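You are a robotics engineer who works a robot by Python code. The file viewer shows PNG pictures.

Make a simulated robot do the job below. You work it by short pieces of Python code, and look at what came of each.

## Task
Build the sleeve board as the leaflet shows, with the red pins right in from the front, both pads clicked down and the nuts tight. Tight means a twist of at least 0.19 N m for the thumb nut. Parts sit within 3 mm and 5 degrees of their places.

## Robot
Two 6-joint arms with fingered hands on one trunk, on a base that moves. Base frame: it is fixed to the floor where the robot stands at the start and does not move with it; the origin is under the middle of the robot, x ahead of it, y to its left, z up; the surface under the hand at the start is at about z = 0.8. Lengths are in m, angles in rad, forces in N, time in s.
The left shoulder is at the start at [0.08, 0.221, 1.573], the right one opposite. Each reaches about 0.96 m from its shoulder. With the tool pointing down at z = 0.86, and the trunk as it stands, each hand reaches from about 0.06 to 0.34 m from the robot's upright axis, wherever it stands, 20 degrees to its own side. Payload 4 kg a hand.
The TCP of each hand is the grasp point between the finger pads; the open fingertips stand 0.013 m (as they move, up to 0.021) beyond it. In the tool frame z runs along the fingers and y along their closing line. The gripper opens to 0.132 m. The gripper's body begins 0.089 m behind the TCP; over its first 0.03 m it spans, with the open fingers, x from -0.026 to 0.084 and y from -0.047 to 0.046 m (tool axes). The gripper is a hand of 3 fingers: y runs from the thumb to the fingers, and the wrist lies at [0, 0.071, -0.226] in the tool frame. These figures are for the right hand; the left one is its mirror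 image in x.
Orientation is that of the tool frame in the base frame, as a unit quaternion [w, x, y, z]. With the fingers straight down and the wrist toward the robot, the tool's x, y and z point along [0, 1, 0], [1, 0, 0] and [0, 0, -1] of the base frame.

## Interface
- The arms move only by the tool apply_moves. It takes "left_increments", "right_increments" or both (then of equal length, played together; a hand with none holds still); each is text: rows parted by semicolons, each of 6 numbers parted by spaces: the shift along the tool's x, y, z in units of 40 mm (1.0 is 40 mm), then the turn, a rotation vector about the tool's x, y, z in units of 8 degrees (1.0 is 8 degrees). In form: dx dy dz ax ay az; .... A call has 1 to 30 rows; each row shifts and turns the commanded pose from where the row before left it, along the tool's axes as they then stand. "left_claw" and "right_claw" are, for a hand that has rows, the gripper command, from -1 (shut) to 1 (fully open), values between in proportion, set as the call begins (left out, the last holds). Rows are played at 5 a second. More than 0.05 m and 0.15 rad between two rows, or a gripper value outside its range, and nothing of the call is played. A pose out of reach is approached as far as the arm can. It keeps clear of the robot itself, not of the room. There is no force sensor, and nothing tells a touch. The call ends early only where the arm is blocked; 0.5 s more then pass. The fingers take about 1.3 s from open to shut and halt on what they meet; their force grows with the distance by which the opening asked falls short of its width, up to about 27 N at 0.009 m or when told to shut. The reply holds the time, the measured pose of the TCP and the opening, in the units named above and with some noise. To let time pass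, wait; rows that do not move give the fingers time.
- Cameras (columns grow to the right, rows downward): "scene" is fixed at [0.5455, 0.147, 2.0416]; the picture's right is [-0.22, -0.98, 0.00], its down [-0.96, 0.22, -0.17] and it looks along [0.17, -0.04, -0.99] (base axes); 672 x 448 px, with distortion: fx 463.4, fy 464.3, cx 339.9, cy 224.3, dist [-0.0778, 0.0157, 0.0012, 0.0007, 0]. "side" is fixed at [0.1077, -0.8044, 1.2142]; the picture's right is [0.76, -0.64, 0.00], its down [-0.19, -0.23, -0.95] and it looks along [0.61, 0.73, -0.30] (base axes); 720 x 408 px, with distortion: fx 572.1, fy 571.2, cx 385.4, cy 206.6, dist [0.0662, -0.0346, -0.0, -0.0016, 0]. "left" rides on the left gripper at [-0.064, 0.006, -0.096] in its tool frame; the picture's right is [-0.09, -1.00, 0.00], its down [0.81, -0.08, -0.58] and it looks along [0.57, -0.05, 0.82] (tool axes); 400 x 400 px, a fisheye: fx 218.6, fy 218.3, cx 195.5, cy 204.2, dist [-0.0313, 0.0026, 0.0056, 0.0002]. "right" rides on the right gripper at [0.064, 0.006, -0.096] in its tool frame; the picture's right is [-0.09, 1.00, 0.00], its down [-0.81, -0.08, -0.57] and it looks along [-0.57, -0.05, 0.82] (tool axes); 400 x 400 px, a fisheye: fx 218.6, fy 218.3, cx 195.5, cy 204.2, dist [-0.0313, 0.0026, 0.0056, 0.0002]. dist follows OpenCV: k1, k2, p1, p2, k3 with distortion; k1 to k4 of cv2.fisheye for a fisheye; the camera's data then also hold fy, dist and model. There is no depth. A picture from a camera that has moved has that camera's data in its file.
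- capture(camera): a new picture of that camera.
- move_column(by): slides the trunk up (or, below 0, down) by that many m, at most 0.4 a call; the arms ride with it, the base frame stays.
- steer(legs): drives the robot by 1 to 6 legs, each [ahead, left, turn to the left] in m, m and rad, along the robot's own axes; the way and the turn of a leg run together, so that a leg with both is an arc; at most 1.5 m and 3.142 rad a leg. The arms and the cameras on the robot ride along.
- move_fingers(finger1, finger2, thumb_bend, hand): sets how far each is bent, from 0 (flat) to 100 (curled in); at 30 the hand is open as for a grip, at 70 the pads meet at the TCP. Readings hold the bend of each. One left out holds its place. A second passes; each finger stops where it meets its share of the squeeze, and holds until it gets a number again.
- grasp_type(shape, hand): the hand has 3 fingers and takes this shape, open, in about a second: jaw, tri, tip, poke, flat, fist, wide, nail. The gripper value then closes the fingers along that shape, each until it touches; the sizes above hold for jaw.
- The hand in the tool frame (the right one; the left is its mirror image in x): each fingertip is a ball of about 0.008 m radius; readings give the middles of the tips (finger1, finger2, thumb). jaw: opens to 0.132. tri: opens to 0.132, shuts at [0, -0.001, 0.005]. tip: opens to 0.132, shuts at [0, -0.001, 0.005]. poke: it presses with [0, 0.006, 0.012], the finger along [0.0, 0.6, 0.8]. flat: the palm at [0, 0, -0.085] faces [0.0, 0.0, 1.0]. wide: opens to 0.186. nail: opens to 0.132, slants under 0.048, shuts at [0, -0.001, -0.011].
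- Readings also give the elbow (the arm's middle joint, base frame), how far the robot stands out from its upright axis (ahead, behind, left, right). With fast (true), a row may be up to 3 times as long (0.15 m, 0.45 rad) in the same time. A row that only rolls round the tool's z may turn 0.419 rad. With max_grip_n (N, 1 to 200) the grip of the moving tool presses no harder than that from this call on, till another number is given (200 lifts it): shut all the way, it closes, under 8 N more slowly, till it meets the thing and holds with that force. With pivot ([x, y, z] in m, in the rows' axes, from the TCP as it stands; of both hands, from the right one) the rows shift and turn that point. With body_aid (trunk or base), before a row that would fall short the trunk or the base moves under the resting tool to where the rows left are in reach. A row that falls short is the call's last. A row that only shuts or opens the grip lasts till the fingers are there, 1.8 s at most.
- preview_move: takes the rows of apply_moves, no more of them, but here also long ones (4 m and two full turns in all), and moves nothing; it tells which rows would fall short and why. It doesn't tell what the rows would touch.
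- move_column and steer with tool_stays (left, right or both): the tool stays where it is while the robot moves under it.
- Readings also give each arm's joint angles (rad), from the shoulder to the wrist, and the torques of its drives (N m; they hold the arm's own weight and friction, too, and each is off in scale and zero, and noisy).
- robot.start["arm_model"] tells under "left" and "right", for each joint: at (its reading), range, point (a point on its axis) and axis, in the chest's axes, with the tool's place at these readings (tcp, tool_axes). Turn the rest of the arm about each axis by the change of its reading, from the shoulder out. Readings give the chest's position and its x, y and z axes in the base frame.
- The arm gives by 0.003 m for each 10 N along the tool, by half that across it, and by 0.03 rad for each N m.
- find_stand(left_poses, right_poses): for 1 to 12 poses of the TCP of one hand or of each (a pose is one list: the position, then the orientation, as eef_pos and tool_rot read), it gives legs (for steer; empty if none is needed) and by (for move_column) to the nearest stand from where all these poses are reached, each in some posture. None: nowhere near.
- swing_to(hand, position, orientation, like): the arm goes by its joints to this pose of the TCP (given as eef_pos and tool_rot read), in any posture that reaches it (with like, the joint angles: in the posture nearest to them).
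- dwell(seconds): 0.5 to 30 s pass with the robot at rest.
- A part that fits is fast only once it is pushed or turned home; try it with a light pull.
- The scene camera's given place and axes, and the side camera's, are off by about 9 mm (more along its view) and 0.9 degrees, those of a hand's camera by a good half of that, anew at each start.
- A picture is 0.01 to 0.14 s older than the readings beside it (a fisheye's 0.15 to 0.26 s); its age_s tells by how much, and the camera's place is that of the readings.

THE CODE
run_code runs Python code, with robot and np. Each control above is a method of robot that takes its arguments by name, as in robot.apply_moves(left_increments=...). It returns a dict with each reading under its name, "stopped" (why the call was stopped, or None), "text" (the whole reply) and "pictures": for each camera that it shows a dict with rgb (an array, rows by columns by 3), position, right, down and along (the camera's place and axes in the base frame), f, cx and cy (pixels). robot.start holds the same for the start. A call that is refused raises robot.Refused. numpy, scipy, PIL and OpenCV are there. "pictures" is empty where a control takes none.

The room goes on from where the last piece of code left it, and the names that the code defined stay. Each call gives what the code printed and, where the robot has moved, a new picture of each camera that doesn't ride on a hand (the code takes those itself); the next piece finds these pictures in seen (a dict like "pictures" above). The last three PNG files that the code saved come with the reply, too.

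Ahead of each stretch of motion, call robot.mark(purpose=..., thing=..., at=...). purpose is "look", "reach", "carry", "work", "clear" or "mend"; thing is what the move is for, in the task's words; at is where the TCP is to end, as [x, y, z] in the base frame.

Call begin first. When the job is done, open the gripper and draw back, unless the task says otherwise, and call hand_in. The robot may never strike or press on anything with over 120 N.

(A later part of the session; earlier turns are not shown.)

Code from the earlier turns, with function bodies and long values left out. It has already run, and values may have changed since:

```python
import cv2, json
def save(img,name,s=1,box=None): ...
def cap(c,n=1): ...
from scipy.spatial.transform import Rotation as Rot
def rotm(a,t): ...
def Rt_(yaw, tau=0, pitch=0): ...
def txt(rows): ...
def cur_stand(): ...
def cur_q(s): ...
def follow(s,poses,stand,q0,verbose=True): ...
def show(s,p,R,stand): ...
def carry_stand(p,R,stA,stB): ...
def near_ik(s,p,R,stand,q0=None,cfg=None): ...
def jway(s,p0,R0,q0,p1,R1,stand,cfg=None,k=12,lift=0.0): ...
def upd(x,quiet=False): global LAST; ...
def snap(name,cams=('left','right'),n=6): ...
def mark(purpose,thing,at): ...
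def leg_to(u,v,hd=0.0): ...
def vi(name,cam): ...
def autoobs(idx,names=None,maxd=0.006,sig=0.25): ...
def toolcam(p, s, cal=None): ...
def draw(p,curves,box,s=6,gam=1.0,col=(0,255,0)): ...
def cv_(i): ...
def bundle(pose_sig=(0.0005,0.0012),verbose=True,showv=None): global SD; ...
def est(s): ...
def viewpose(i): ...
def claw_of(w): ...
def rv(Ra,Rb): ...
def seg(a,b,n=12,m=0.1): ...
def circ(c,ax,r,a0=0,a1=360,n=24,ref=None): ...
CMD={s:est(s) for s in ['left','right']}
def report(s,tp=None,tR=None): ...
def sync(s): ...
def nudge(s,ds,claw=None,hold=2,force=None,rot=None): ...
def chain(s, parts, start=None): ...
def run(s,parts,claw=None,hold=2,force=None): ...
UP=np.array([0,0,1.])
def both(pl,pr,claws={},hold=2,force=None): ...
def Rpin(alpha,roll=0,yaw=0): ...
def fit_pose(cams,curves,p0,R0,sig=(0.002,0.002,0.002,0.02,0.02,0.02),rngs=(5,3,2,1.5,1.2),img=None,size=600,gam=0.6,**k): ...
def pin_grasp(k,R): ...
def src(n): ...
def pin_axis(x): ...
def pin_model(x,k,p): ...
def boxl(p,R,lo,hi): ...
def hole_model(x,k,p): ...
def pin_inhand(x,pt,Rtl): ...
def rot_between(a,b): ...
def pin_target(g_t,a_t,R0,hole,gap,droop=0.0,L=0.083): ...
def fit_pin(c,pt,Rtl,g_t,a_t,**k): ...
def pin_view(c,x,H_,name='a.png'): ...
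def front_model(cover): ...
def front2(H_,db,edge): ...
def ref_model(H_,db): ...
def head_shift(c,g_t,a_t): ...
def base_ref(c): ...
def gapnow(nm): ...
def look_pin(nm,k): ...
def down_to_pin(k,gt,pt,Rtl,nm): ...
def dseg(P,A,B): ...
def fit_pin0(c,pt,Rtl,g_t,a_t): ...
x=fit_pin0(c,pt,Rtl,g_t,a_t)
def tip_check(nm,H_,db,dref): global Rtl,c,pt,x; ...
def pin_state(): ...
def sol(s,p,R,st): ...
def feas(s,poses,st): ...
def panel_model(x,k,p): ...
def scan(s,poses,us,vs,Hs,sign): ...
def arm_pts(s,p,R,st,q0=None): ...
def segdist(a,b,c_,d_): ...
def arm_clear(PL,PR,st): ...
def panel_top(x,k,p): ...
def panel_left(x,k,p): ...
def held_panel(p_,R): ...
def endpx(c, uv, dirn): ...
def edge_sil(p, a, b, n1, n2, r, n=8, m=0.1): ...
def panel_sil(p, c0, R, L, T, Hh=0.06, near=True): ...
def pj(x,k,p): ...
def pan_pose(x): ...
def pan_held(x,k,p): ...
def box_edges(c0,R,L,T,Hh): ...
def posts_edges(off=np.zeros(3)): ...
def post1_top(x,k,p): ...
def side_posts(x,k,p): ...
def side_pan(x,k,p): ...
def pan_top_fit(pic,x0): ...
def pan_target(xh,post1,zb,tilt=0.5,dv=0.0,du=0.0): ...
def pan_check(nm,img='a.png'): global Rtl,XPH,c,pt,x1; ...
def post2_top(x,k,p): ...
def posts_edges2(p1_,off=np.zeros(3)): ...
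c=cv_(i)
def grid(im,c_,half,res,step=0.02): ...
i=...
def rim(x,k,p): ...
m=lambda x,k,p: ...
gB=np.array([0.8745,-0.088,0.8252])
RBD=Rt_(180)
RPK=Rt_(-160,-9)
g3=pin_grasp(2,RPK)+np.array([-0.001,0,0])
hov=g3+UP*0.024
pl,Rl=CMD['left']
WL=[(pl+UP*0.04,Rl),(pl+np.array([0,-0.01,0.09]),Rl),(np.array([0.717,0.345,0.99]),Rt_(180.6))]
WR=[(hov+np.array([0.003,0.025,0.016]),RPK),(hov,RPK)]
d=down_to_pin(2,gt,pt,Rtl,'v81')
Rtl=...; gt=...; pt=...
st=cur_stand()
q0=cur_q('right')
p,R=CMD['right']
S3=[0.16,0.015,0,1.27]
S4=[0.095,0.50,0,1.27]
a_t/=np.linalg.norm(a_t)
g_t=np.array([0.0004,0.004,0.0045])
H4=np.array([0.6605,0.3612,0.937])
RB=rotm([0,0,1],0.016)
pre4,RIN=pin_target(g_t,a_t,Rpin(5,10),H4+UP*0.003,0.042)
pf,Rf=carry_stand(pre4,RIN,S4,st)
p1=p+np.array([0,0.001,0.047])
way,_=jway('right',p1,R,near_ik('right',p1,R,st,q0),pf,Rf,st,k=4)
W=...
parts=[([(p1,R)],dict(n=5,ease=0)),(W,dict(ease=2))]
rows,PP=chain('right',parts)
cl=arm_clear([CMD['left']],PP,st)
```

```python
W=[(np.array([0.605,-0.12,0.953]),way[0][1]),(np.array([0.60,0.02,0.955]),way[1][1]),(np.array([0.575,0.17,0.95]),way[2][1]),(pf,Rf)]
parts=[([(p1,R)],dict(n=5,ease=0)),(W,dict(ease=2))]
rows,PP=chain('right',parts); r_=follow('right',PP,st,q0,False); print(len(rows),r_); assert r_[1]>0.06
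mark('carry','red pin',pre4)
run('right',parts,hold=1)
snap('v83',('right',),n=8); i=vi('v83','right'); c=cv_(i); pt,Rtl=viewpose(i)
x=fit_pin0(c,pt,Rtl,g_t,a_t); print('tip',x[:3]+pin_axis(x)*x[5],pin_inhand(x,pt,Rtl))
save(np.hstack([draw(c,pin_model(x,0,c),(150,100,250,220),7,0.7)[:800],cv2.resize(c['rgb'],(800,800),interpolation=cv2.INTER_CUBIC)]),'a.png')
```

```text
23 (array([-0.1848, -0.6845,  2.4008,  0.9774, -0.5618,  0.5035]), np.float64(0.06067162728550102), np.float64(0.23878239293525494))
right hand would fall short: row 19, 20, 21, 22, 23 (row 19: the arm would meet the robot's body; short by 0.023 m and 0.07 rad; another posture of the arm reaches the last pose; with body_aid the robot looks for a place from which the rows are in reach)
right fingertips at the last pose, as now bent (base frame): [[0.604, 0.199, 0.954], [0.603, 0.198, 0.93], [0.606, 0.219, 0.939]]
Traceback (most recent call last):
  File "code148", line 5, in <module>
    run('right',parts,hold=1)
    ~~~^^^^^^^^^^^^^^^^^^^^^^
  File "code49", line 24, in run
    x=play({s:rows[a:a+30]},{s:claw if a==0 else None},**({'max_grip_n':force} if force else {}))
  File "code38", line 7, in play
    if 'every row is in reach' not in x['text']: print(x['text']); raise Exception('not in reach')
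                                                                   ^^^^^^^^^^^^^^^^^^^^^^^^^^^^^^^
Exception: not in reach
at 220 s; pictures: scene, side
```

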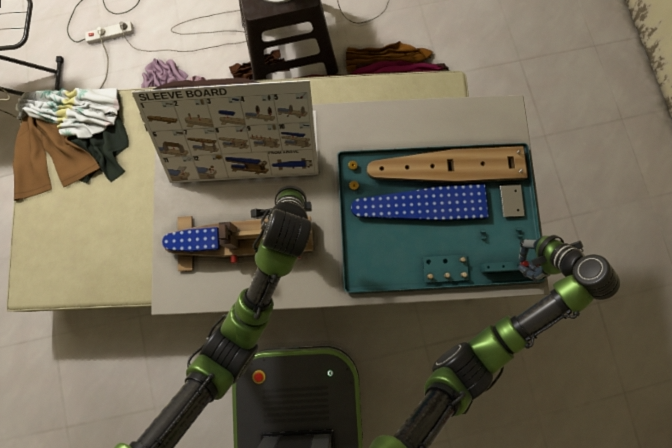

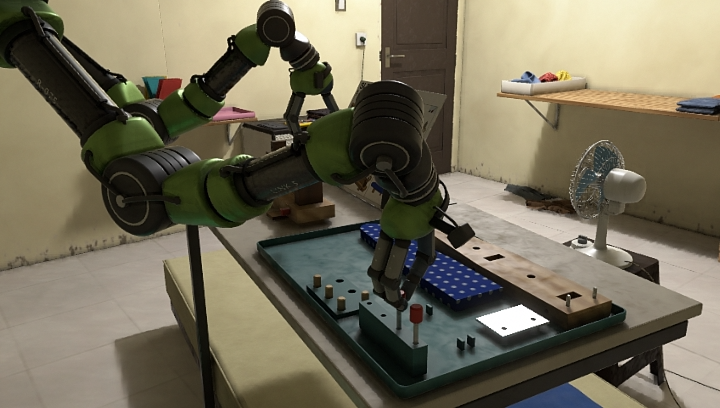

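```python
def try_front(S,roll=10,gap=0.042,H_=None):
    pre,RIN=pin_target(g_t,a_t,Rpin(5,roll),(H4 if H_ is None else H_)+UP*0.003,gap); pf,Rf=carry_stand(pre,RIN,S,st)
    way,_=jway('right',p1,R,near_ik('right',p1,R,st,q0),pf,Rf,st,k=4)
    W=[(np.array([0.61,-0.12,0.953]),way[0][1]),(np.array([0.615,0.02,0.955]),way[1][1]),(np.array([0.61,0.17,0.95]),way[2][1]),(pf,Rf)]
    parts=[([(p1,R)],dict(n=5,ease=0)),(W,dict(ease=2))]; rows,PP=chain('right',parts)
    t=robot.preview_move(right_increments=txt(rows))['text'].split('\n')[0]; q=near_ik('right',pf,Rf,st,cfg=0)
    print(S,roll,gap,pf.round(3),q.round(2),t[:110]); return parts,pf,Rf
for S in([0.07,0.50,0,1.27],[0.05,0.50,0,1.27],[0.03,0.5,0,1.27],[0.07,0.47,0,1.27],[0.05,0.47,0,1.27]):
    for roll in(10,0): try_front(S,roll,0.03)
for S in([0.05,0.47,0,1.27],[0.06,0.47,0,1.27],[0.07,0.47,0,1.27]):
    for R_ in(Rt_(-165,-3),Rt_(-170,0)): show('right',pin_grasp(3,R_),R_,S)
    show('left',[0.7035,0.5105,0.985],Rt_(180.9),S)
```

```text
[0.07, 0.5, 0, 1.27] 10 0.03 [0.593 0.31  0.94 ] [-0.15 -0.57  2.35  0.94 -0.63  0.56] right hand would fall short: row 20, 21, 22, 23 (row 20: the arm would meet the robot's body; short by 0.03 m 
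[0.07, 0.5, 0, 1.27] 0 0.03 [0.593 0.31  0.941] [-0.12 -0.57  2.32  1.17 -0.59  0.49] right hand would fall short: row 20, 21, 22, 23 (row 20: the arm would meet the robot's body; short by 0.029 m
[0.05, 0.5, 0, 1.27] 10 0.03 [0.613 0.311 0.94 ] [-0.13 -0.51  2.31  0.92 -0.66  0.58] right hand would fall short: row 19, 20, 21, 22 (row 19: the arm would meet the robot's body; short by 0.023 m
[0.05, 0.5, 0, 1.27] 0 0.03 [0.613 0.311 0.941] [-0.11 -0.51  2.29  1.14 -0.62  0.53] right hand would fall short: row 20, 21, 22, 23 (row 20: the arm would meet the robot's body; short by 0.027 m
[0.03, 0.5, 0, 1.27] 10 0.03 [0.633 0.311 0.94 ] [-0.12 -0.45  2.28  0.91 -0.68  0.6 ] right hand would fall short: row 20 (row 20: the arm would meet the robot's body; short by 0.028 m and 0.087 r
[0.03, 0.5, 0, 1.27] 0 0.03 [0.633 0.311 0.941] [-0.1  -0.45  2.26  1.12 -0.64  0.56] right hand would fall short: row 20, 21, 22, 23 (row 20: the arm would meet the robot's body; short by 0.026 m
[0.07, 0.47, 0, 1.27] 10 0.03 [0.592 0.34  0.94 ] [-0.31 -0.55  2.34  0.72 -0.51  0.78] every row is in reach
[0.07, 0.47, 0, 1.27] 0 0.03 [0.592 0.34  0.941] [-0.29 -0.55  2.31  0.99 -0.45  0.67] right hand would fall short: row 19, 20, 21, 22, 23 (row 19: the arm would meet the robot's body; short by 0.0
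[0.05, 0.47, 0, 1.27] 10 0.03 [0.612 0.341 0.94 ] [-0.28 -0.49  2.3   0.74 -0.55  0.77] every row is in reach
[0.05, 0.47, 0, 1.27] 0 0.03 [0.612 0.341 0.941] [-0.26 -0.49  2.28  0.98 -0.49  0.68] right hand would fall short: row 19, 20, 21, 22, 23 (row 19: the arm would meet the robot's body; short by 0.0
right [ 0.5924 -0.255   0.8925] [ 0.92  0.94  0.83  0.65 -1.53  2.03] m 0.48 B m 0.38 elb [ 0.32 -0.01  1.08]
right [ 0.5924 -0.255   0.8925] [ 0.91  0.88  0.97  0.6  -1.49  2.12] m 0.51 B m 0.33 elb [0.32 0.   1.06]
left [0.7035, 0.5105, 0.985] [-0.34  0.68  1.65 -0.23 -1.66 -2.88] m 0.12 B m -0.05 elb [0.37 0.6  1.  ]
right [ 0.5924 -0.255   0.8925] [ 0.94  0.92  0.89  0.66 -1.56  2.04] m 0.45 B m 0.38 elb [ 0.33 -0.01  1.07]
right [ 0.5924 -0.255   0.8925] [ 0.93  0.85  1.01  0.61 -1.52  2.12] m 0.49 B m 0.33 elb [0.32 0.   1.05]
left [0.7035, 0.5105, 0.985] [-0.35  0.66  1.69 -0.23 -1.68 -2.88] m 0.12 B m -0.05 elb [0.38 0.6  1.  ]
right [ 0.5924 -0.255   0.8925] [ 0.95  0.89  0.93  0.66 -1.58  2.04] m 0.42 B m 0.38 elb [ 0.33 -0.01  1.07]
right [ 0.5924 -0.255   0.8925] [ 0.94  0.83  1.05  0.61 -1.54  2.12] m 0.47 B m 0.33 elb [0.32 0.   1.05]
left [0.7035, 0.5105, 0.985] [-0.36  0.64  1.72 -0.24 -1.7  -2.88] m 0.12 B m -0.04 elb [0.38 0.6  0.99]
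at 220 s; pictures: scene, side
```

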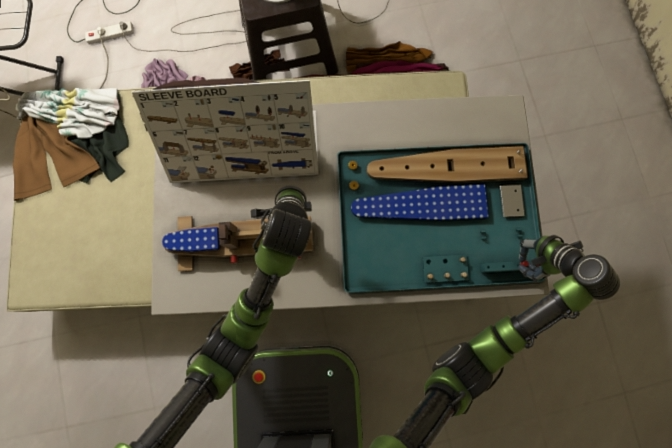

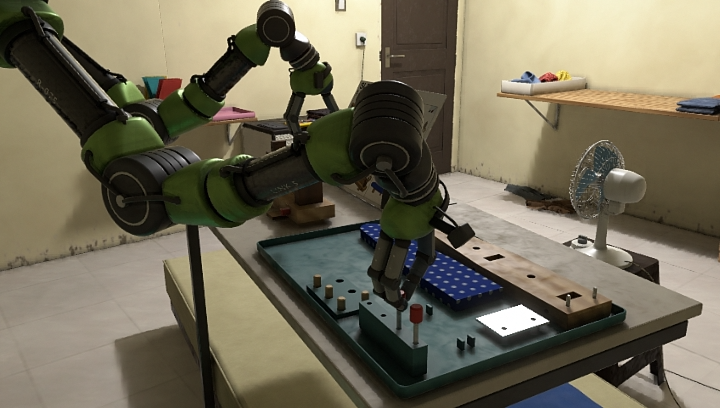

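```python
S4=[0.04,0.465,0,1.27]
pre4,RIN=pin_target(g_t,a_t,Rpin(5,14),H4+UP*0.003,0.035); pf,Rf=carry_stand(pre4,RIN,S4,st)
way,_=jway('right',p1,R,near_ik('right',p1,R,st,q0),pf,Rf,st,k=4)
W=[(np.array([0.61,-0.12,0.958]),way[0][1])]
parts=[([(p1,R)],dict(n=5,ease=0)),(W,dict(ease=2))]
rows,PP=chain('right',parts); r_=follow('right',PP,st,q0,False); print(len(rows),r_,PP[-1][0]+PP[-1][1]@(g_t+a_t*0.083))
pk,Rk=PP[-1]; tp=pk+Rk@(g_t+a_t*0.083)
for t in np.linspace(0,1,6): print((tp+t*np.array([S3[0]-st[0],S3[1]-st[1],0])).round(3))
```

```text
11 (array([ 0.8739,  0.4751,  1.8675,  0.8714, -1.9298,  1.9699]), np.float64(0.0707270851681483), np.float64(0.12781257399330181)) [ 0.6353 -0.1355  0.8758]
[ 0.635 -0.136  0.876]
[ 0.644 -0.221  0.876]
[ 0.652 -0.306  0.876]
[ 0.66  -0.392  0.876]
[ 0.669 -0.477  0.876]
[ 0.677 -0.562  0.876]
at 220 s; pictures: none, as the robot has not moved
```

```python
mark('carry','red pin',pk)
run('right',parts,hold=0)
mark('reach','top board',gB)
r=upd(robot.steer(legs=[leg_to(S3[0]-0.006,S3[1])])); print(r['stopped'])
sync('left'); sync('right'); st=cur_stand(); print(st); report('left')
p,R=CMD['left']; hovB=np.array([0.8745+0.0055,-0.088,0.875])
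W=[(np.array([0.85,-0.087,0.94]),RBD),(hovB,RBD)]
rows,PP=chain('left',[(W,dict(ease=2))]); print(len(rows),follow('left',PP,st,cur_q('left'),False))
snap('v84',('left','right'),n=6); c=cv_(vi('v84','left'))
save(np.hstack([draw(c,[],(0,0,400,400),2,0.8),draw(cv_(vi('v84','right')),[],(0,0,400,400),2,0.8)]),'a.png')
```

```text
right t 223.0 p [ 0.6091 -0.119   0.9584] err mm [-0.9  1.   0.4] deg [-0.08  0.06 -0.14] | vs cmd [-0.9  1.   0.4] [-0.08  0.06 -0.14] w 0.0075 tips [[0.0118, 0.011, 0.0043], [-0.0117, 0.0087, 0.0044], [-0.0005, -0.0117, 0.0037]] q [ 0.87  0.48  1.88  0.88 -1.94  1.98] tq [ 0.21 19.09  4.96  0.9   0.47 -0.07]
None
sync left [  36.2 -423.6   -0.1] [ 0.1   0.04 -0.11]
sync right [  34.1 -423.6   -0.1] [-0.02  0.02 -0.24]
[np.float64(0.155668362975386), np.float64(0.02186368606990761), np.float64(0.0015329251994329607), np.float64(1.2707)]
left t 226.0 p [ 0.7537 -0.0773  0.991 ]  | vs cmd [0.4 1.3 1.1] [-0.08  0.07  0.08] w 0.0353 tips [[-0.012, 0.0251, 0.0064], [0.0118, 0.0242, 0.0049], [-0.0001, -0.0261, 0.004]] q [-0.62  0.72  1.6  -0.39 -1.71 -2.69] tq [-1.43 23.78  6.48 -0.13  0.54 -0.06]
6 (array([-0.52  ,  0.9314,  0.8089, -0.3566, -1.1394, -2.5737]), np.float64(0.3196837516746611), np.float64(0.18304672342926587))
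at 226 s; pictures: scene, side, a.png
```

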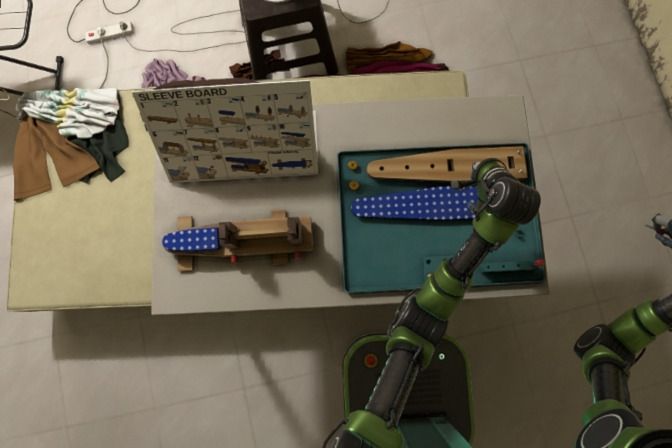

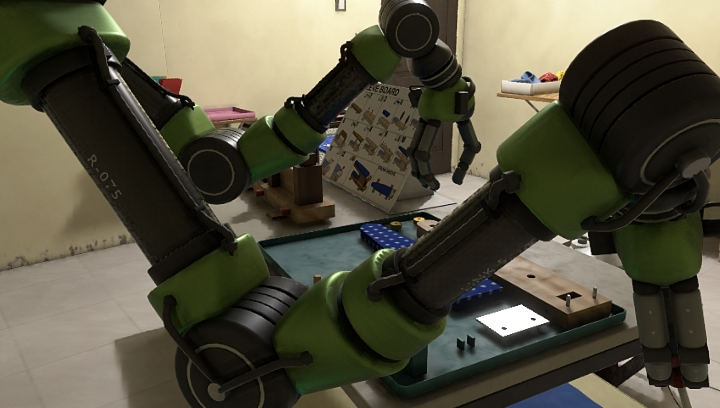

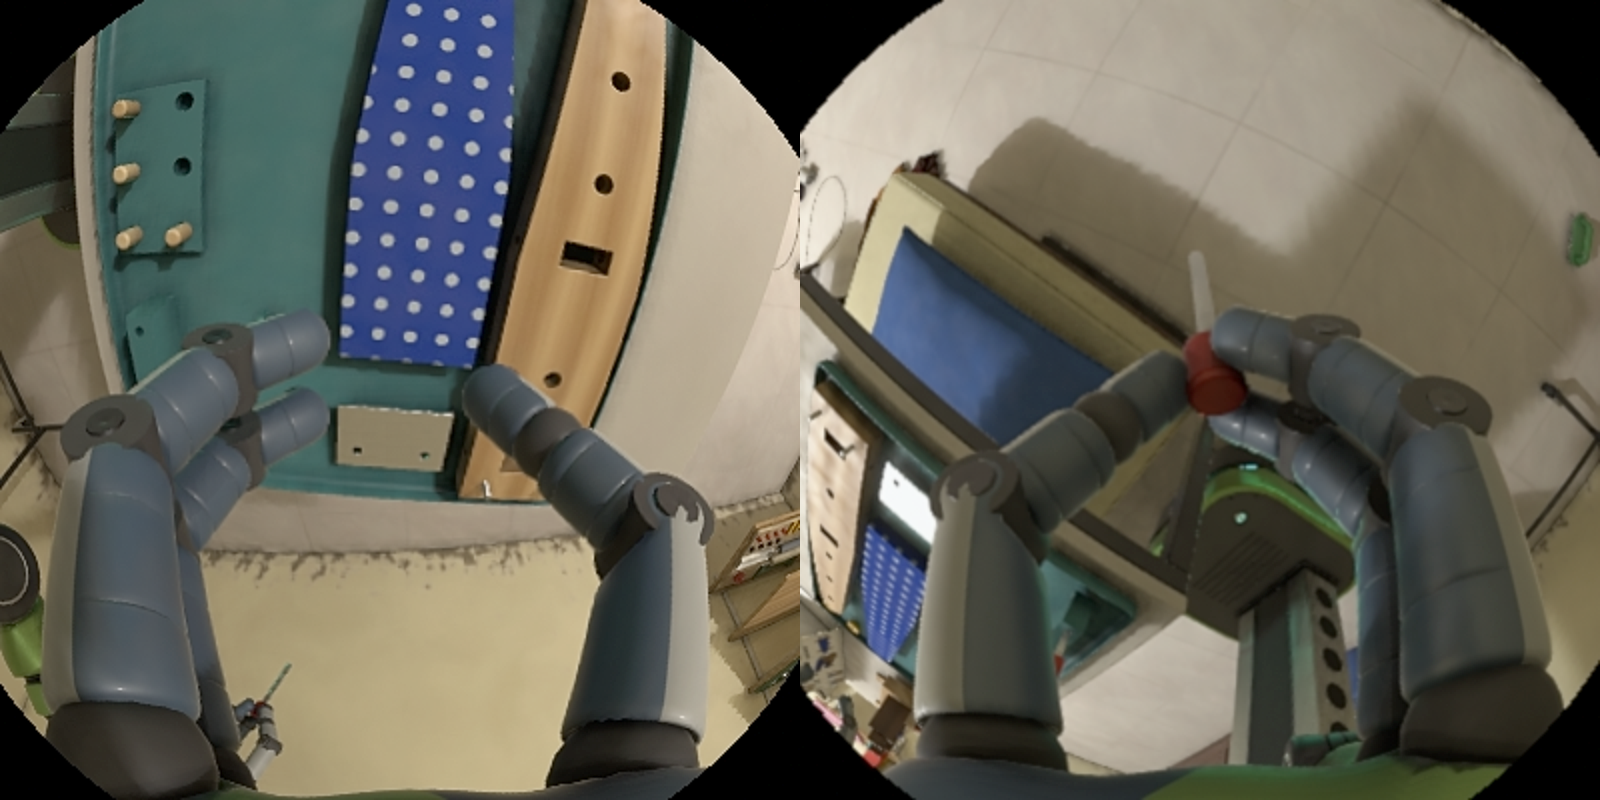

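```python
hovB=np.array([0.8745+0.0055,-0.088,0.853])
W=[(np.array([0.85,-0.087,0.93]),RBD),(hovB+UP*0.02,RBD),(hovB,RBD)]
run('left',[(W,dict(ease=2,n=9))],claw=claw_of(0.100),hold=2,force=200)
snap('v85',('left',),n=8); i=vi('v85','left')
autoobs([vi('v84','left'),i],names=lambda n:n[0] in 'Lhp',maxd=0.004); bundle((0.0008,0.0015),verbose=False)
c=cv_(i); pt,Rtl=viewpose(i); print(pt,est('left')[0])
def board_top(p_,R):
    # p_: centre of mortise 1 on the top face; R: x across (u), y along (v), z up
    f=lambda a,b,z=0:p_+R@np.array([a,b,z]); A,B=0.0177,0.00855
    q=[f(-A,-B),f(-A,B),f(A,B),f(A,-B)]; cs=[seg(q[j],q[(j+1)%4],10,0.12) for j in range(4)]
    cs+=[circ(f(0,0.05),R[:,2],0.0065,0,345,16),circ(f(0,-0.09),R[:,2],0.0065,0,345,16)]
    q=[f(-A,-0.17-B),f(-A,-0.17+B),f(A,-0.17+B),f(A,-0.17-B)]; cs+=[seg(q[j],q[(j+1)%4],5,0.12) for j in range(4)]
    return cs
pb,Rb=fit_pose([c],board_top,np.array([0.8745,-0.0664,0.8297]),np.eye(3),sig=(0.002,0.002,0.001,0.003,0.003,0.01),rngs=(3,2,1.5,1.2))
print(pb,np.degrees(Rot.from_matrix(Rb).as_rotvec()))
outl=lambda p_,R:[np.array([p_+R@np.array([s_*a,b,0]) for a,b in((0.025,0.2045),(0.045,-0.0055),(0.045,-0.21))]) for s_ in(-1,1)]
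dens=lambda cs:[np.vstack([seg(q[j],q[j+1],20,0) for j in range(len(q)-1)]) for q in cs]
save(draw(c,board_top(pb,Rb)+dens(outl(pb,Rb))+[seg([0.9325,-0.2,0.8183],[0.9325,0.05,0.8183],30,0),seg([0.8155,-0.157,0.8245],[0.8155,-0.02,0.8245],30,0)],(0,0,400,400),4,0.8),'a.png')
```

```text
left t 228.5 p [ 0.8805 -0.0886  0.8536] err mm [ 0.5 -0.6  0.6] deg [-0.05  0.02  0.06] | vs cmd [ 0.5 -0.6  0.6] [-0.05  0.02  0.06] w 0.102 tips [[-0.0123, 0.0583, 0.0051], [0.0122, 0.0581, 0.0049], [-0.0006, -0.0585, 0.004]] q [-0.52  0.91  0.8  -0.36 -1.11 -2.56] tq [-1.14 26.79  8.59 -0.4   0.47 -0.24]
v84 left 33; v85 left 14; 
[ 0.8806 -0.0876  0.8539] [ 0.8805 -0.0886  0.8536]
fit [-0.001   0.0002  0.0003  0.0022  0.0003 -0.0026] sd*1e3 [0.04 0.05 0.14 1.12 2.89 0.63] n 92 / 92 med 0.19
[ 0.8735 -0.0662  0.83  ] [ 0.1268  0.0188 -0.1472]
at 228 s; pictures: scene, side, a.png
```

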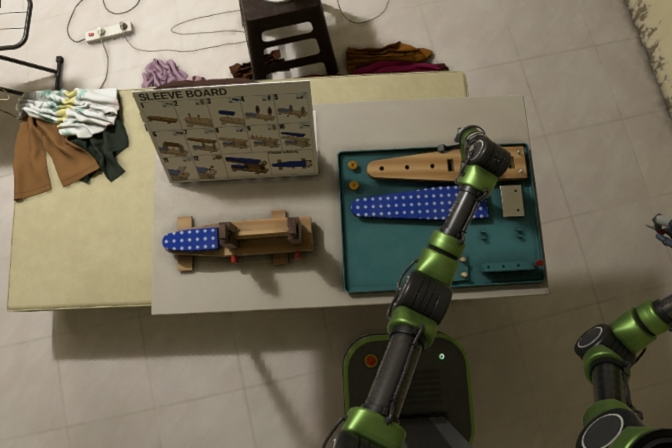

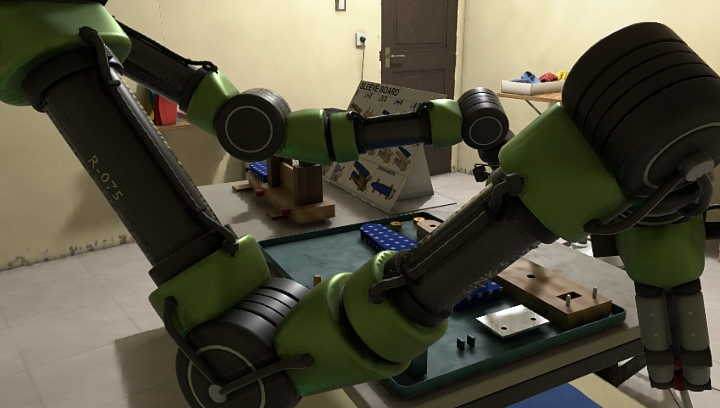

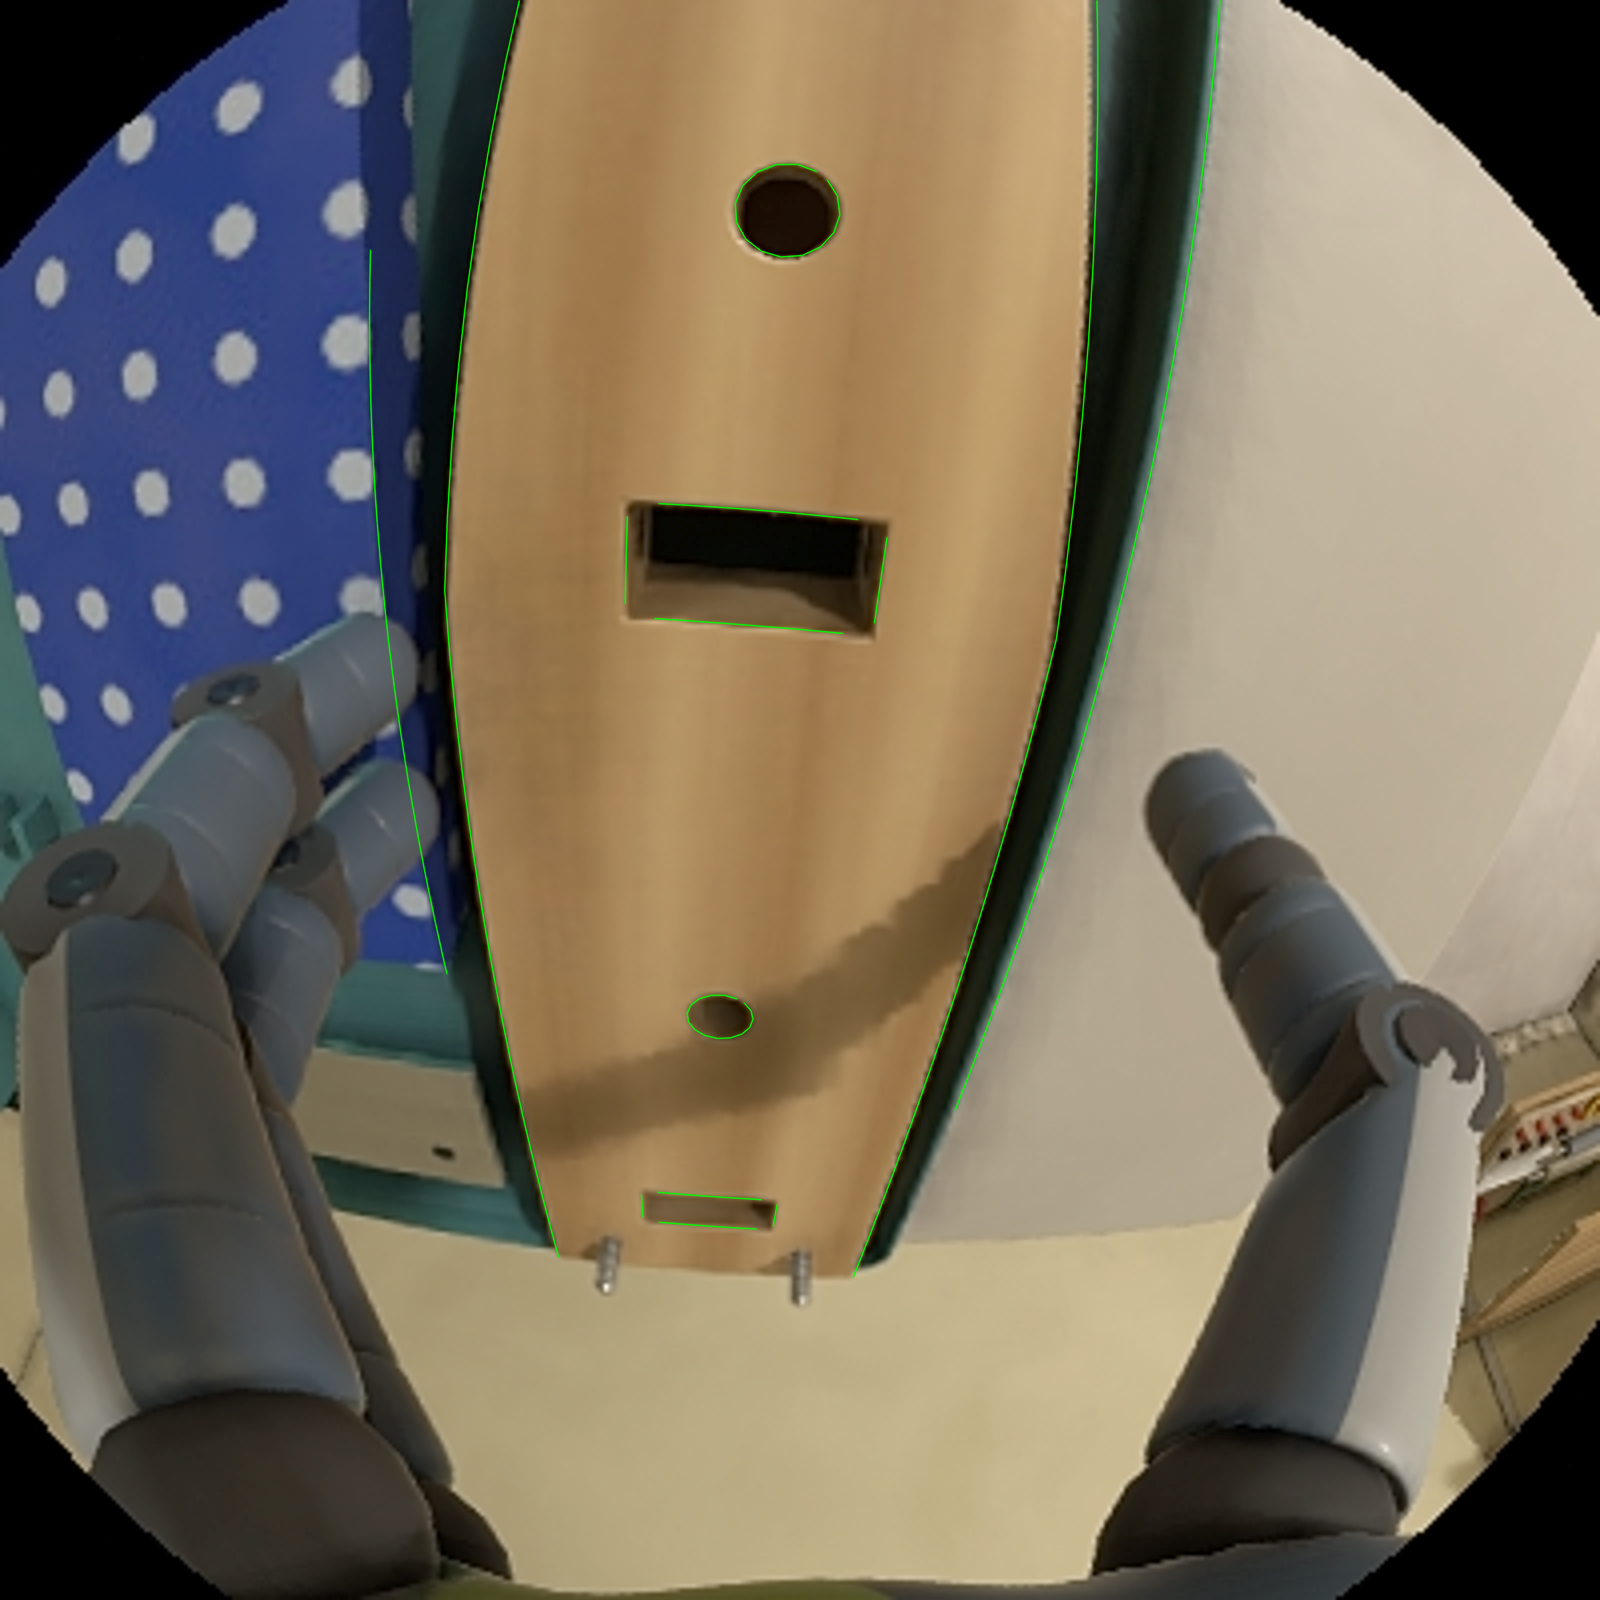

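```python
p,R=CMD['left']; off=np.array([-0.0004,0,-0.0005])
P_=[np.array([0.8765,-0.088,0.845]),np.array([0.876,-0.088,0.838]),np.array([0.876,-0.088,0.8355]),np.array([0.8725,-0.088,0.8342]),np.array([0.868,-0.088,0.8328]),np.array([0.863,-0.088,0.8325])]
P_=[q+off for q in P_]; ds=np.diff(np.array([p]+P_),axis=0)
mark('work','top board',P_[-1])
nudge('left',list(ds[:2])+[ds[2],np.zeros(3)]+list(ds[3:]),claw=claw_of(0.094),hold=2)
def board_look(nm,p0,R0,img='a.png'):
    global c,pt,Rtl
    snap(nm,('left',),n=6); i=vi(nm,'left'); c=cv_(i); pt,Rtl=viewpose(i)
    pb,Rb=fit_pose([c],board_top,p0,R0,sig=(0.004,0.003,0.002,0.01,0.01,0.02),rngs=(8,5,3,2,1.5,1.2))
    print('board',pb.round(4),np.degrees(Rot.from_matrix(Rb).as_rotvec()).round(2),'in tool',(Rtl.T@(pb-pt)).round(4))
    save(draw(c,board_top(pb,Rb)+dens(outl(pb,Rb)),(0,0,400,400),3,0.8),img); return pb,Rb
pb2,Rb2=board_look('v86',pb+np.array([-0.008,0,0]),Rb)
```

```text
left t 230.8 p [ 0.8632 -0.0879  0.8319]  | vs cmd [ 0.6  0.1 -0.1] [-0.09 -0.03 -0.07] w 0.0929 tips [[-0.0122, 0.0552, 0.005], [0.0118, 0.0558, 0.0051], [-0.0002, -0.0567, 0.0042]] q [-0.53  0.84  0.88 -0.37 -1.12 -2.55] tq [-0.72 25.21  6.98  0.06 -0.04 -0.22]
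fit [ 0.0037 -0.0017 -0.0005 -0.003  -0.0016 -0.0082] sd*1e3 [0.04 0.04 0.1  1.01 6.23 0.57] n 92 / 92 med 0.17
board [ 0.8692 -0.0679  0.8296] [-0.04 -0.07 -0.62] in tool [-0.0209 -0.0053  0.0016]
at 231 s; pictures: scene, side, a.png
```

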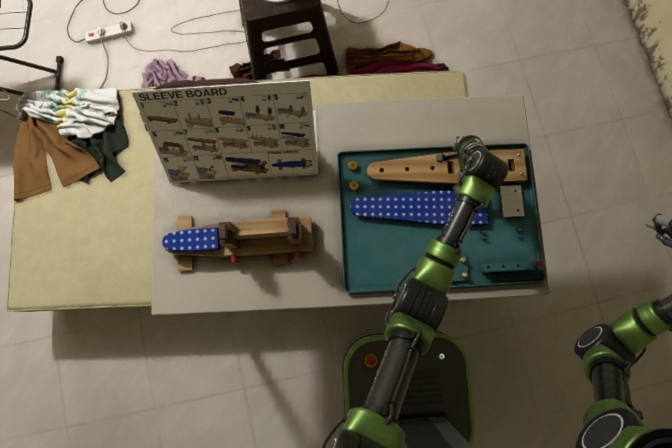

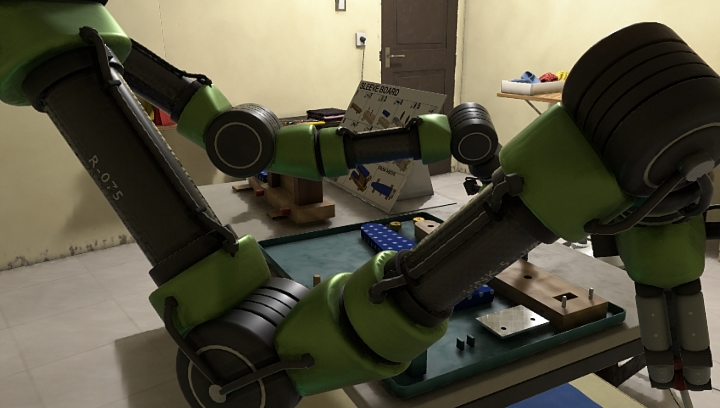

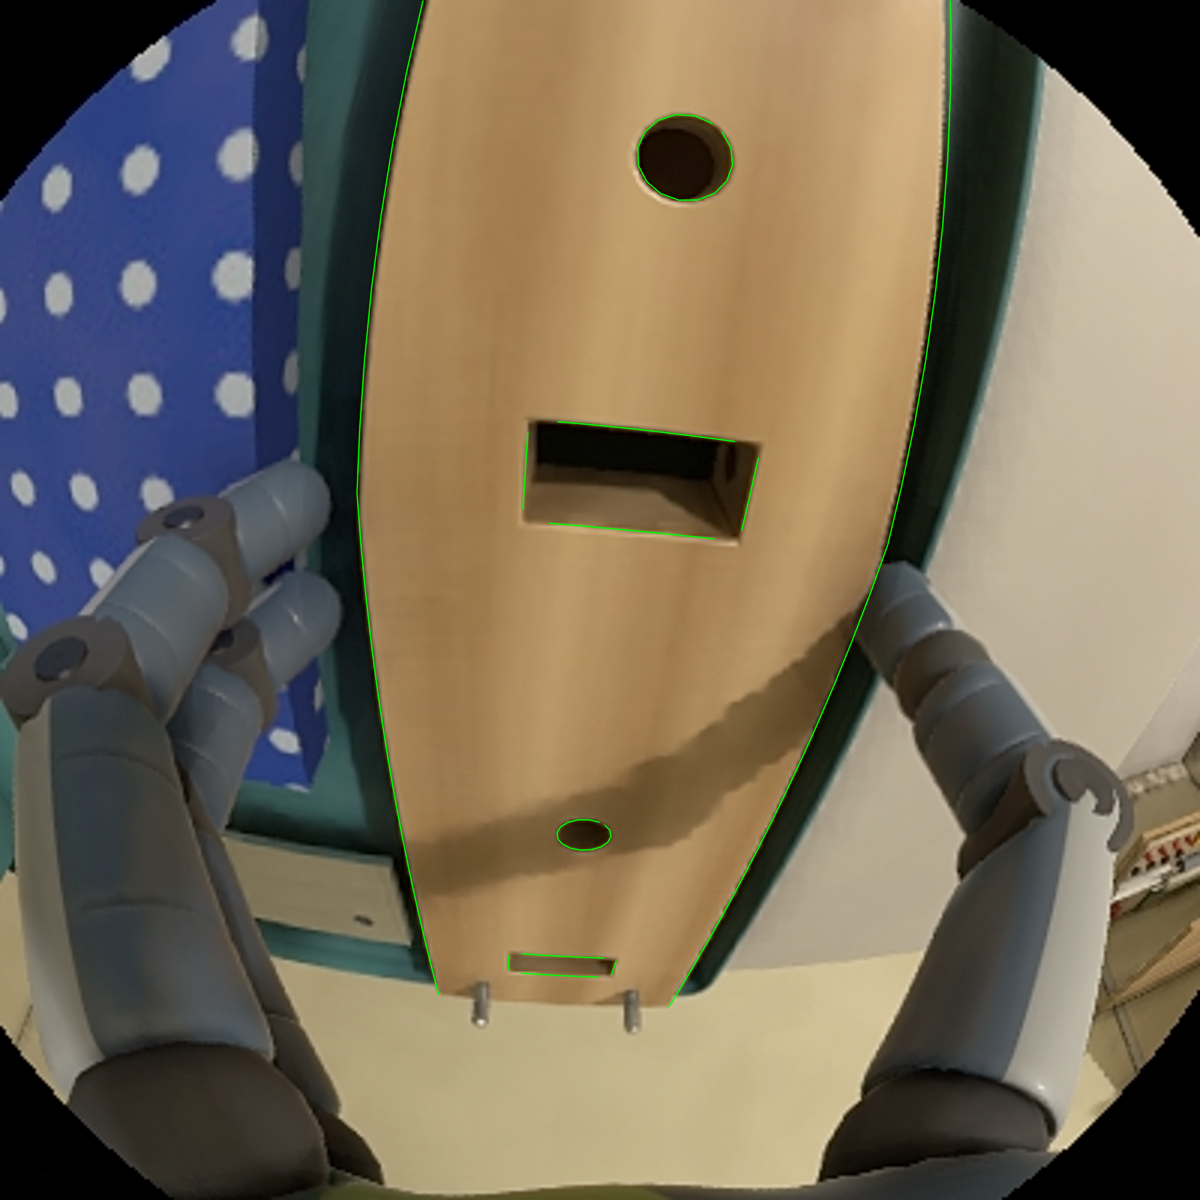

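```python
mark('reach','top board',[0.864,-0.088,0.825])
nudge('left',[(-0.002,0,-0.0008),(-0.001,0,-0.003),(0,0,-0.003)],hold=1,rot=(0,0,-0.6))
pe,Re=est('left'); print('lag',pe-CMD['left'][0])
assert pe[2]-CMD['left'][0][2]<0.002
nudge('left',[(0.001,0,0),(0.002,0,0)],claw=-1,hold=3,force=200)
pb3,Rb3=board_look('v87',pb2+np.array([-0.004,0,0]),Rb2)
```

```text
left t 231.9 p [ 0.8608 -0.0886  0.8247]  | vs cmd [ 1.2 -0.6 -0.5] [-0.02 -0.04  0.05] w 0.0959 tips [[-0.0126, 0.0543, 0.0061], [0.0118, 0.0558, 0.0051], [-0.0002, -0.0567, 0.0042]] q [-0.54  0.83  0.88 -0.37 -1.11 -2.55] tq [-1.35 24.07  6.29  0.19  0.02 -0.22]
lag [ 0.0012 -0.0006 -0.0005]
left t 233.3 p [ 0.8629 -0.0892  0.8249]  | vs cmd [ 0.3 -1.2 -0.3] [-0.06  0.11  0.06] w 0.0846 tips [[-0.0121, 0.0487, 0.0045], [0.0121, 0.0488, 0.0052], [0.0, -0.0526, 0.0036]] q [-0.53  0.84  0.86 -0.37 -1.09 -2.55] tq [-0.53 27.1   7.44 -0.09  0.24 -0.26]
fit [-0.0001 -0.0002  0.0006  0.0022  0.0039 -0.008 ] sd*1e3 [0.03 0.04 0.09 0.85 5.92 0.57] n 92 / 92 med 0.17
board [ 0.865  -0.0681  0.8302] [ 0.08  0.15 -1.08] in tool [-0.0216 -0.0023 -0.0056]
at 233 s; pictures: scene, side, a.png
```

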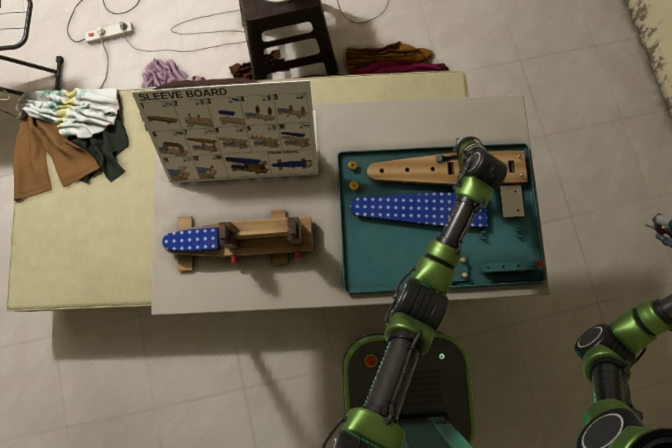

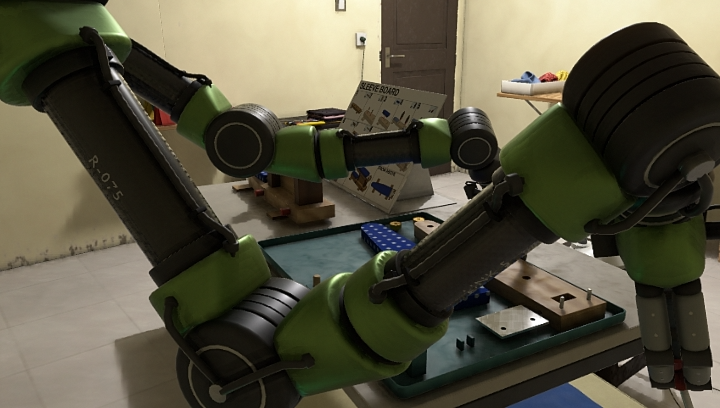

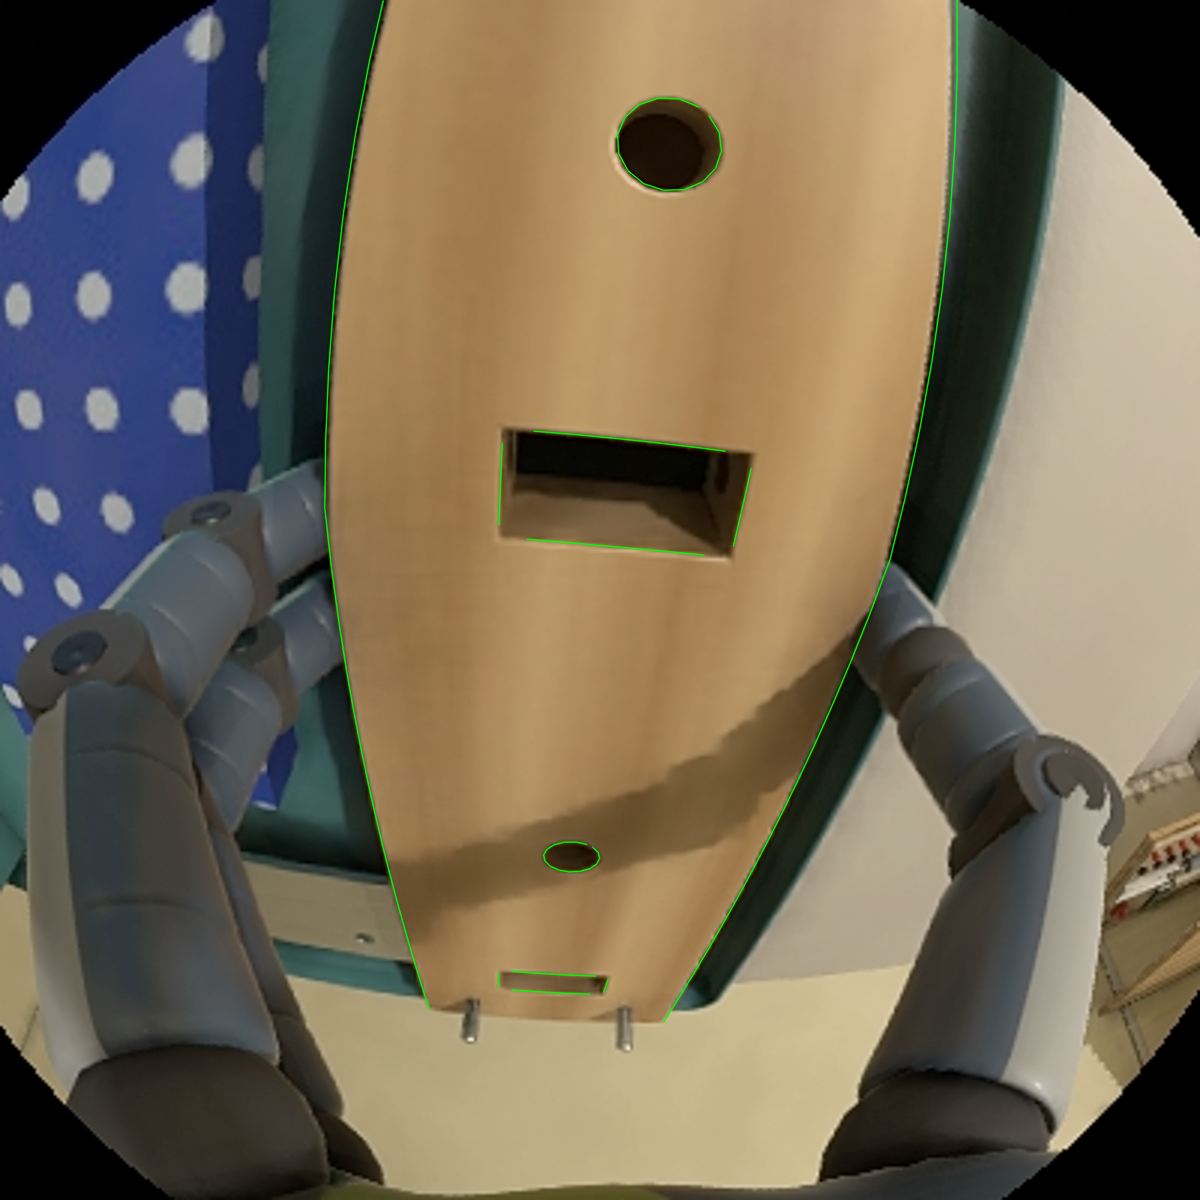

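```python
mark('carry','top board',[0.7035,0.5105,0.945])
BH0=(Rtl.T@(pb3-pt),Rtl.T@Rb3)
nudge('left',[UP*0.003,UP*0.007,UP*0.012,UP*0.013],hold=1)
def board_held(prior,img='a.png',n=3):
    pic=cap('left',n); tc=toolcam(pic,'left')
    pb,Rb=fit_pose([tc],board_top,prior[0],prior[1],sig=(0.002,0.002,0.002,0.03,0.03,0.02),rngs=(6,4,2,1.5,1.2),verbose=False)
    print('in tool',pb.round(4),'turn vs grip deg',np.degrees(Rot.from_matrix(BH0[1].T@Rb).as_rotvec()).round(2),'grip pt shift',(((pb+Rb@BH0[1].T@(np.array([0,0,0.0045])-BH0[0]))-np.array([0,0,0.0045]))*1000).round(2))
    if img: save(draw(tc,board_top(pb,Rb)+dens(outl(pb,Rb)),(0,0,400,400),2,0.8),img)
    return pb,Rb
BH=board_held(BH0)
```

```text
left t 234.6 p [ 0.8632 -0.0899  0.8602]  | vs cmd [ 0.6 -1.9 -0. ] [-0.12  0.02  0.06] w 0.084 tips [[-0.0121, 0.0487, 0.0045], [0.0121, 0.0488, 0.0052], [0.0, -0.0526, 0.0036]] q [-0.53  0.84  0.95 -0.35 -1.18 -2.59] tq [-0.76 31.6  10.52 -0.42  0.61 -0.25]
in tool [-0.0218 -0.0021 -0.005 ] turn vs grip deg [-1.05 -0.17 -0.  ] grip pt shift [-0.02  0.17  0.2 ]
at 235 s; pictures: scene, side, a.png
```

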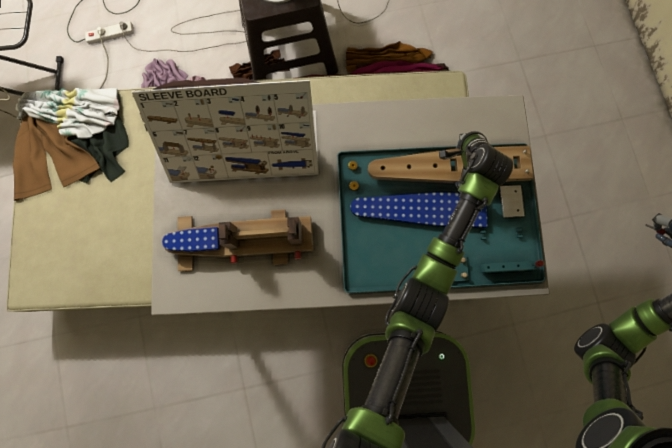

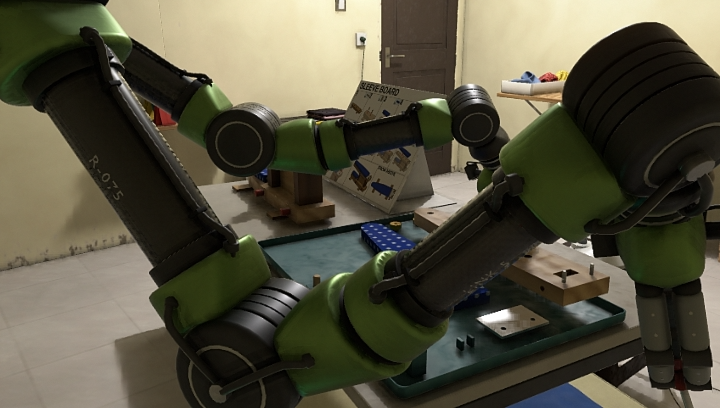

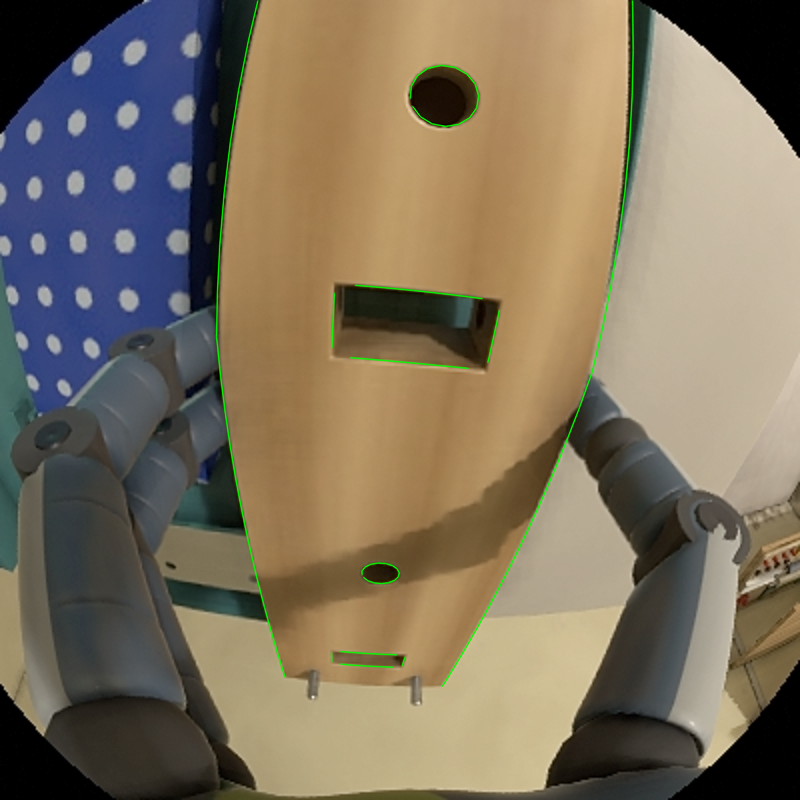

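```python
st=cur_stand()
M1=np.array([0.7035,0.5318,0.9252]); BY=0.016; RBY=rotm([0,0,1],BY)
def board_target(BH,m1,h,tilt=0.0):
    Rw=RBY@rotm([1,0,0],np.radians(tilt)); R=Rw@BH[1].T
    return m1+UP*(0.025+h)-R@BH[0],R
pL,RL=board_target(BH,M1,0.06,0.3); print(pL)
pl4,Rl4=carry_stand(pL,RL,S4,st)
i=vi('v84','right'); c=cv_(i); pt,Rtl=viewpose(i); x=fit_pin0(c,pt,Rtl,g_t,a_t); g_t,a_t=pin_inhand(x,pt,Rtl); print(g_t,a_t)
pre4,RIN=pin_target(g_t,a_t,Rpin(5,14),H4+UP*0.003,0.035); pf,Rf=carry_stand(pre4,RIN,S4,st); print(pl4,pf)
pl,Rl=CMD['left']; pr,Rr=CMD['right']
WL=[(pl+np.array([-0.008,0.01,0.05]),Rl),(pl4,Rl4)]
way,_=jway('right',pr,Rr,cur_q('right'),pf,Rf,st,k=3)
WR=[(np.array([0.67,-0.39,0.965]),way[0][1]),(np.array([0.675,-0.23,0.955]),way[1][1]),(pf,Rf)]
rowsR,PR=chain('right',[(WR,dict(ease=2))]); rowsL,PL=chain('left',[(WL,dict(ease=4,n=len(rowsR)))])
print(len(rowsR),follow('right',PR,st,cur_q('right'),False),follow('left',PL,st,cur_q('left'),False)); print(arm_clear(PL,PR,st).round(3))
print(robot.preview_move(left_increments=txt(rowsL),right_increments=txt(rowsR))['text'][:300])
print(np.array([w[0]+w[1]@(g_t+a_t*0.083) for w in PR]).round(3)); print(np.array([w[0] for w in PL]).round(3))
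```

```text
[0.702  0.51   1.0047]
[0.0008 0.0037 0.003 ] [ 0.1278 -0.0409  0.991 ]
[0.8177 0.0665 1.0056] [ 0.6555 -0.0809  0.9395]
14 (array([-0.3024, -0.4521,  2.3212,  0.5715, -0.6427,  0.8942]), np.float64(0.08777129071702783), np.float64(0.1586973050598981)) (array([-0.3388,  0.7296,  1.6163, -0.247 , -1.6886, -2.8982]), np.float64(0.10375509446950915), np.float64(0.0773489854917675))
[0.272 0.272 0.267 0.262 0.248 0.23  0.214 0.2   0.186 0.174 0.161 0.146 0.132 0.125]
every row is in reach
left fingertips at the last pose, as now bent (base frame): [[0.771, -0.057, 1.001], [0.767, -0.081, 1.0], [0.869, -0.084, 1.001]]
right fingertips at the last pose, as now bent (base frame): [[0.635, -0.202, 0.953], [0.633, -0.205, 0.93], [0.637, -0.183, 0.937]]
[[ 0.677 -0.548  0.881]
 [ 0.69  -0.52   0.886]
 [ 0.705 -0.483  0.893]
 [ 0.717 -0.446  0.899]
 [ 0.727 -0.407  0.905]
 [ 0.735 -0.368  0.91 ]
 [ 0.742 -0.329  0.914]
 [ 0.748 -0.289  0.918]
 [ 0.752 -0.248  0.922]
 [ 0.755 -0.208  0.927]
 [ 0.753 -0.169  0.932]
 [ 0.749 -0.13   0.936]
 [ 0.744 -0.099  0.939]
 [ 0.741 -0.083  0.941]]
[[ 0.862 -0.088  0.865]
 [ 0.861 -0.087  0.875]
 [ 0.858 -0.084  0.89 ]
 [ 0.855 -0.079  0.909]
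 [ 0.85  -0.069  0.929]
 [ 0.845 -0.055  0.946]
 [ 0.841 -0.039  0.961]
 [ 0.836 -0.021  0.974]
 [ 0.832 -0.002  0.985]
 [ 0.827  0.019  0.993]
 [ 0.823  0.038  0.999]
 [ 0.821  0.052  1.003]
 [ 0.819  0.062  1.005]
 [ 0.818  0.067  1.006]]
at 235 s; pictures: scene, side
```

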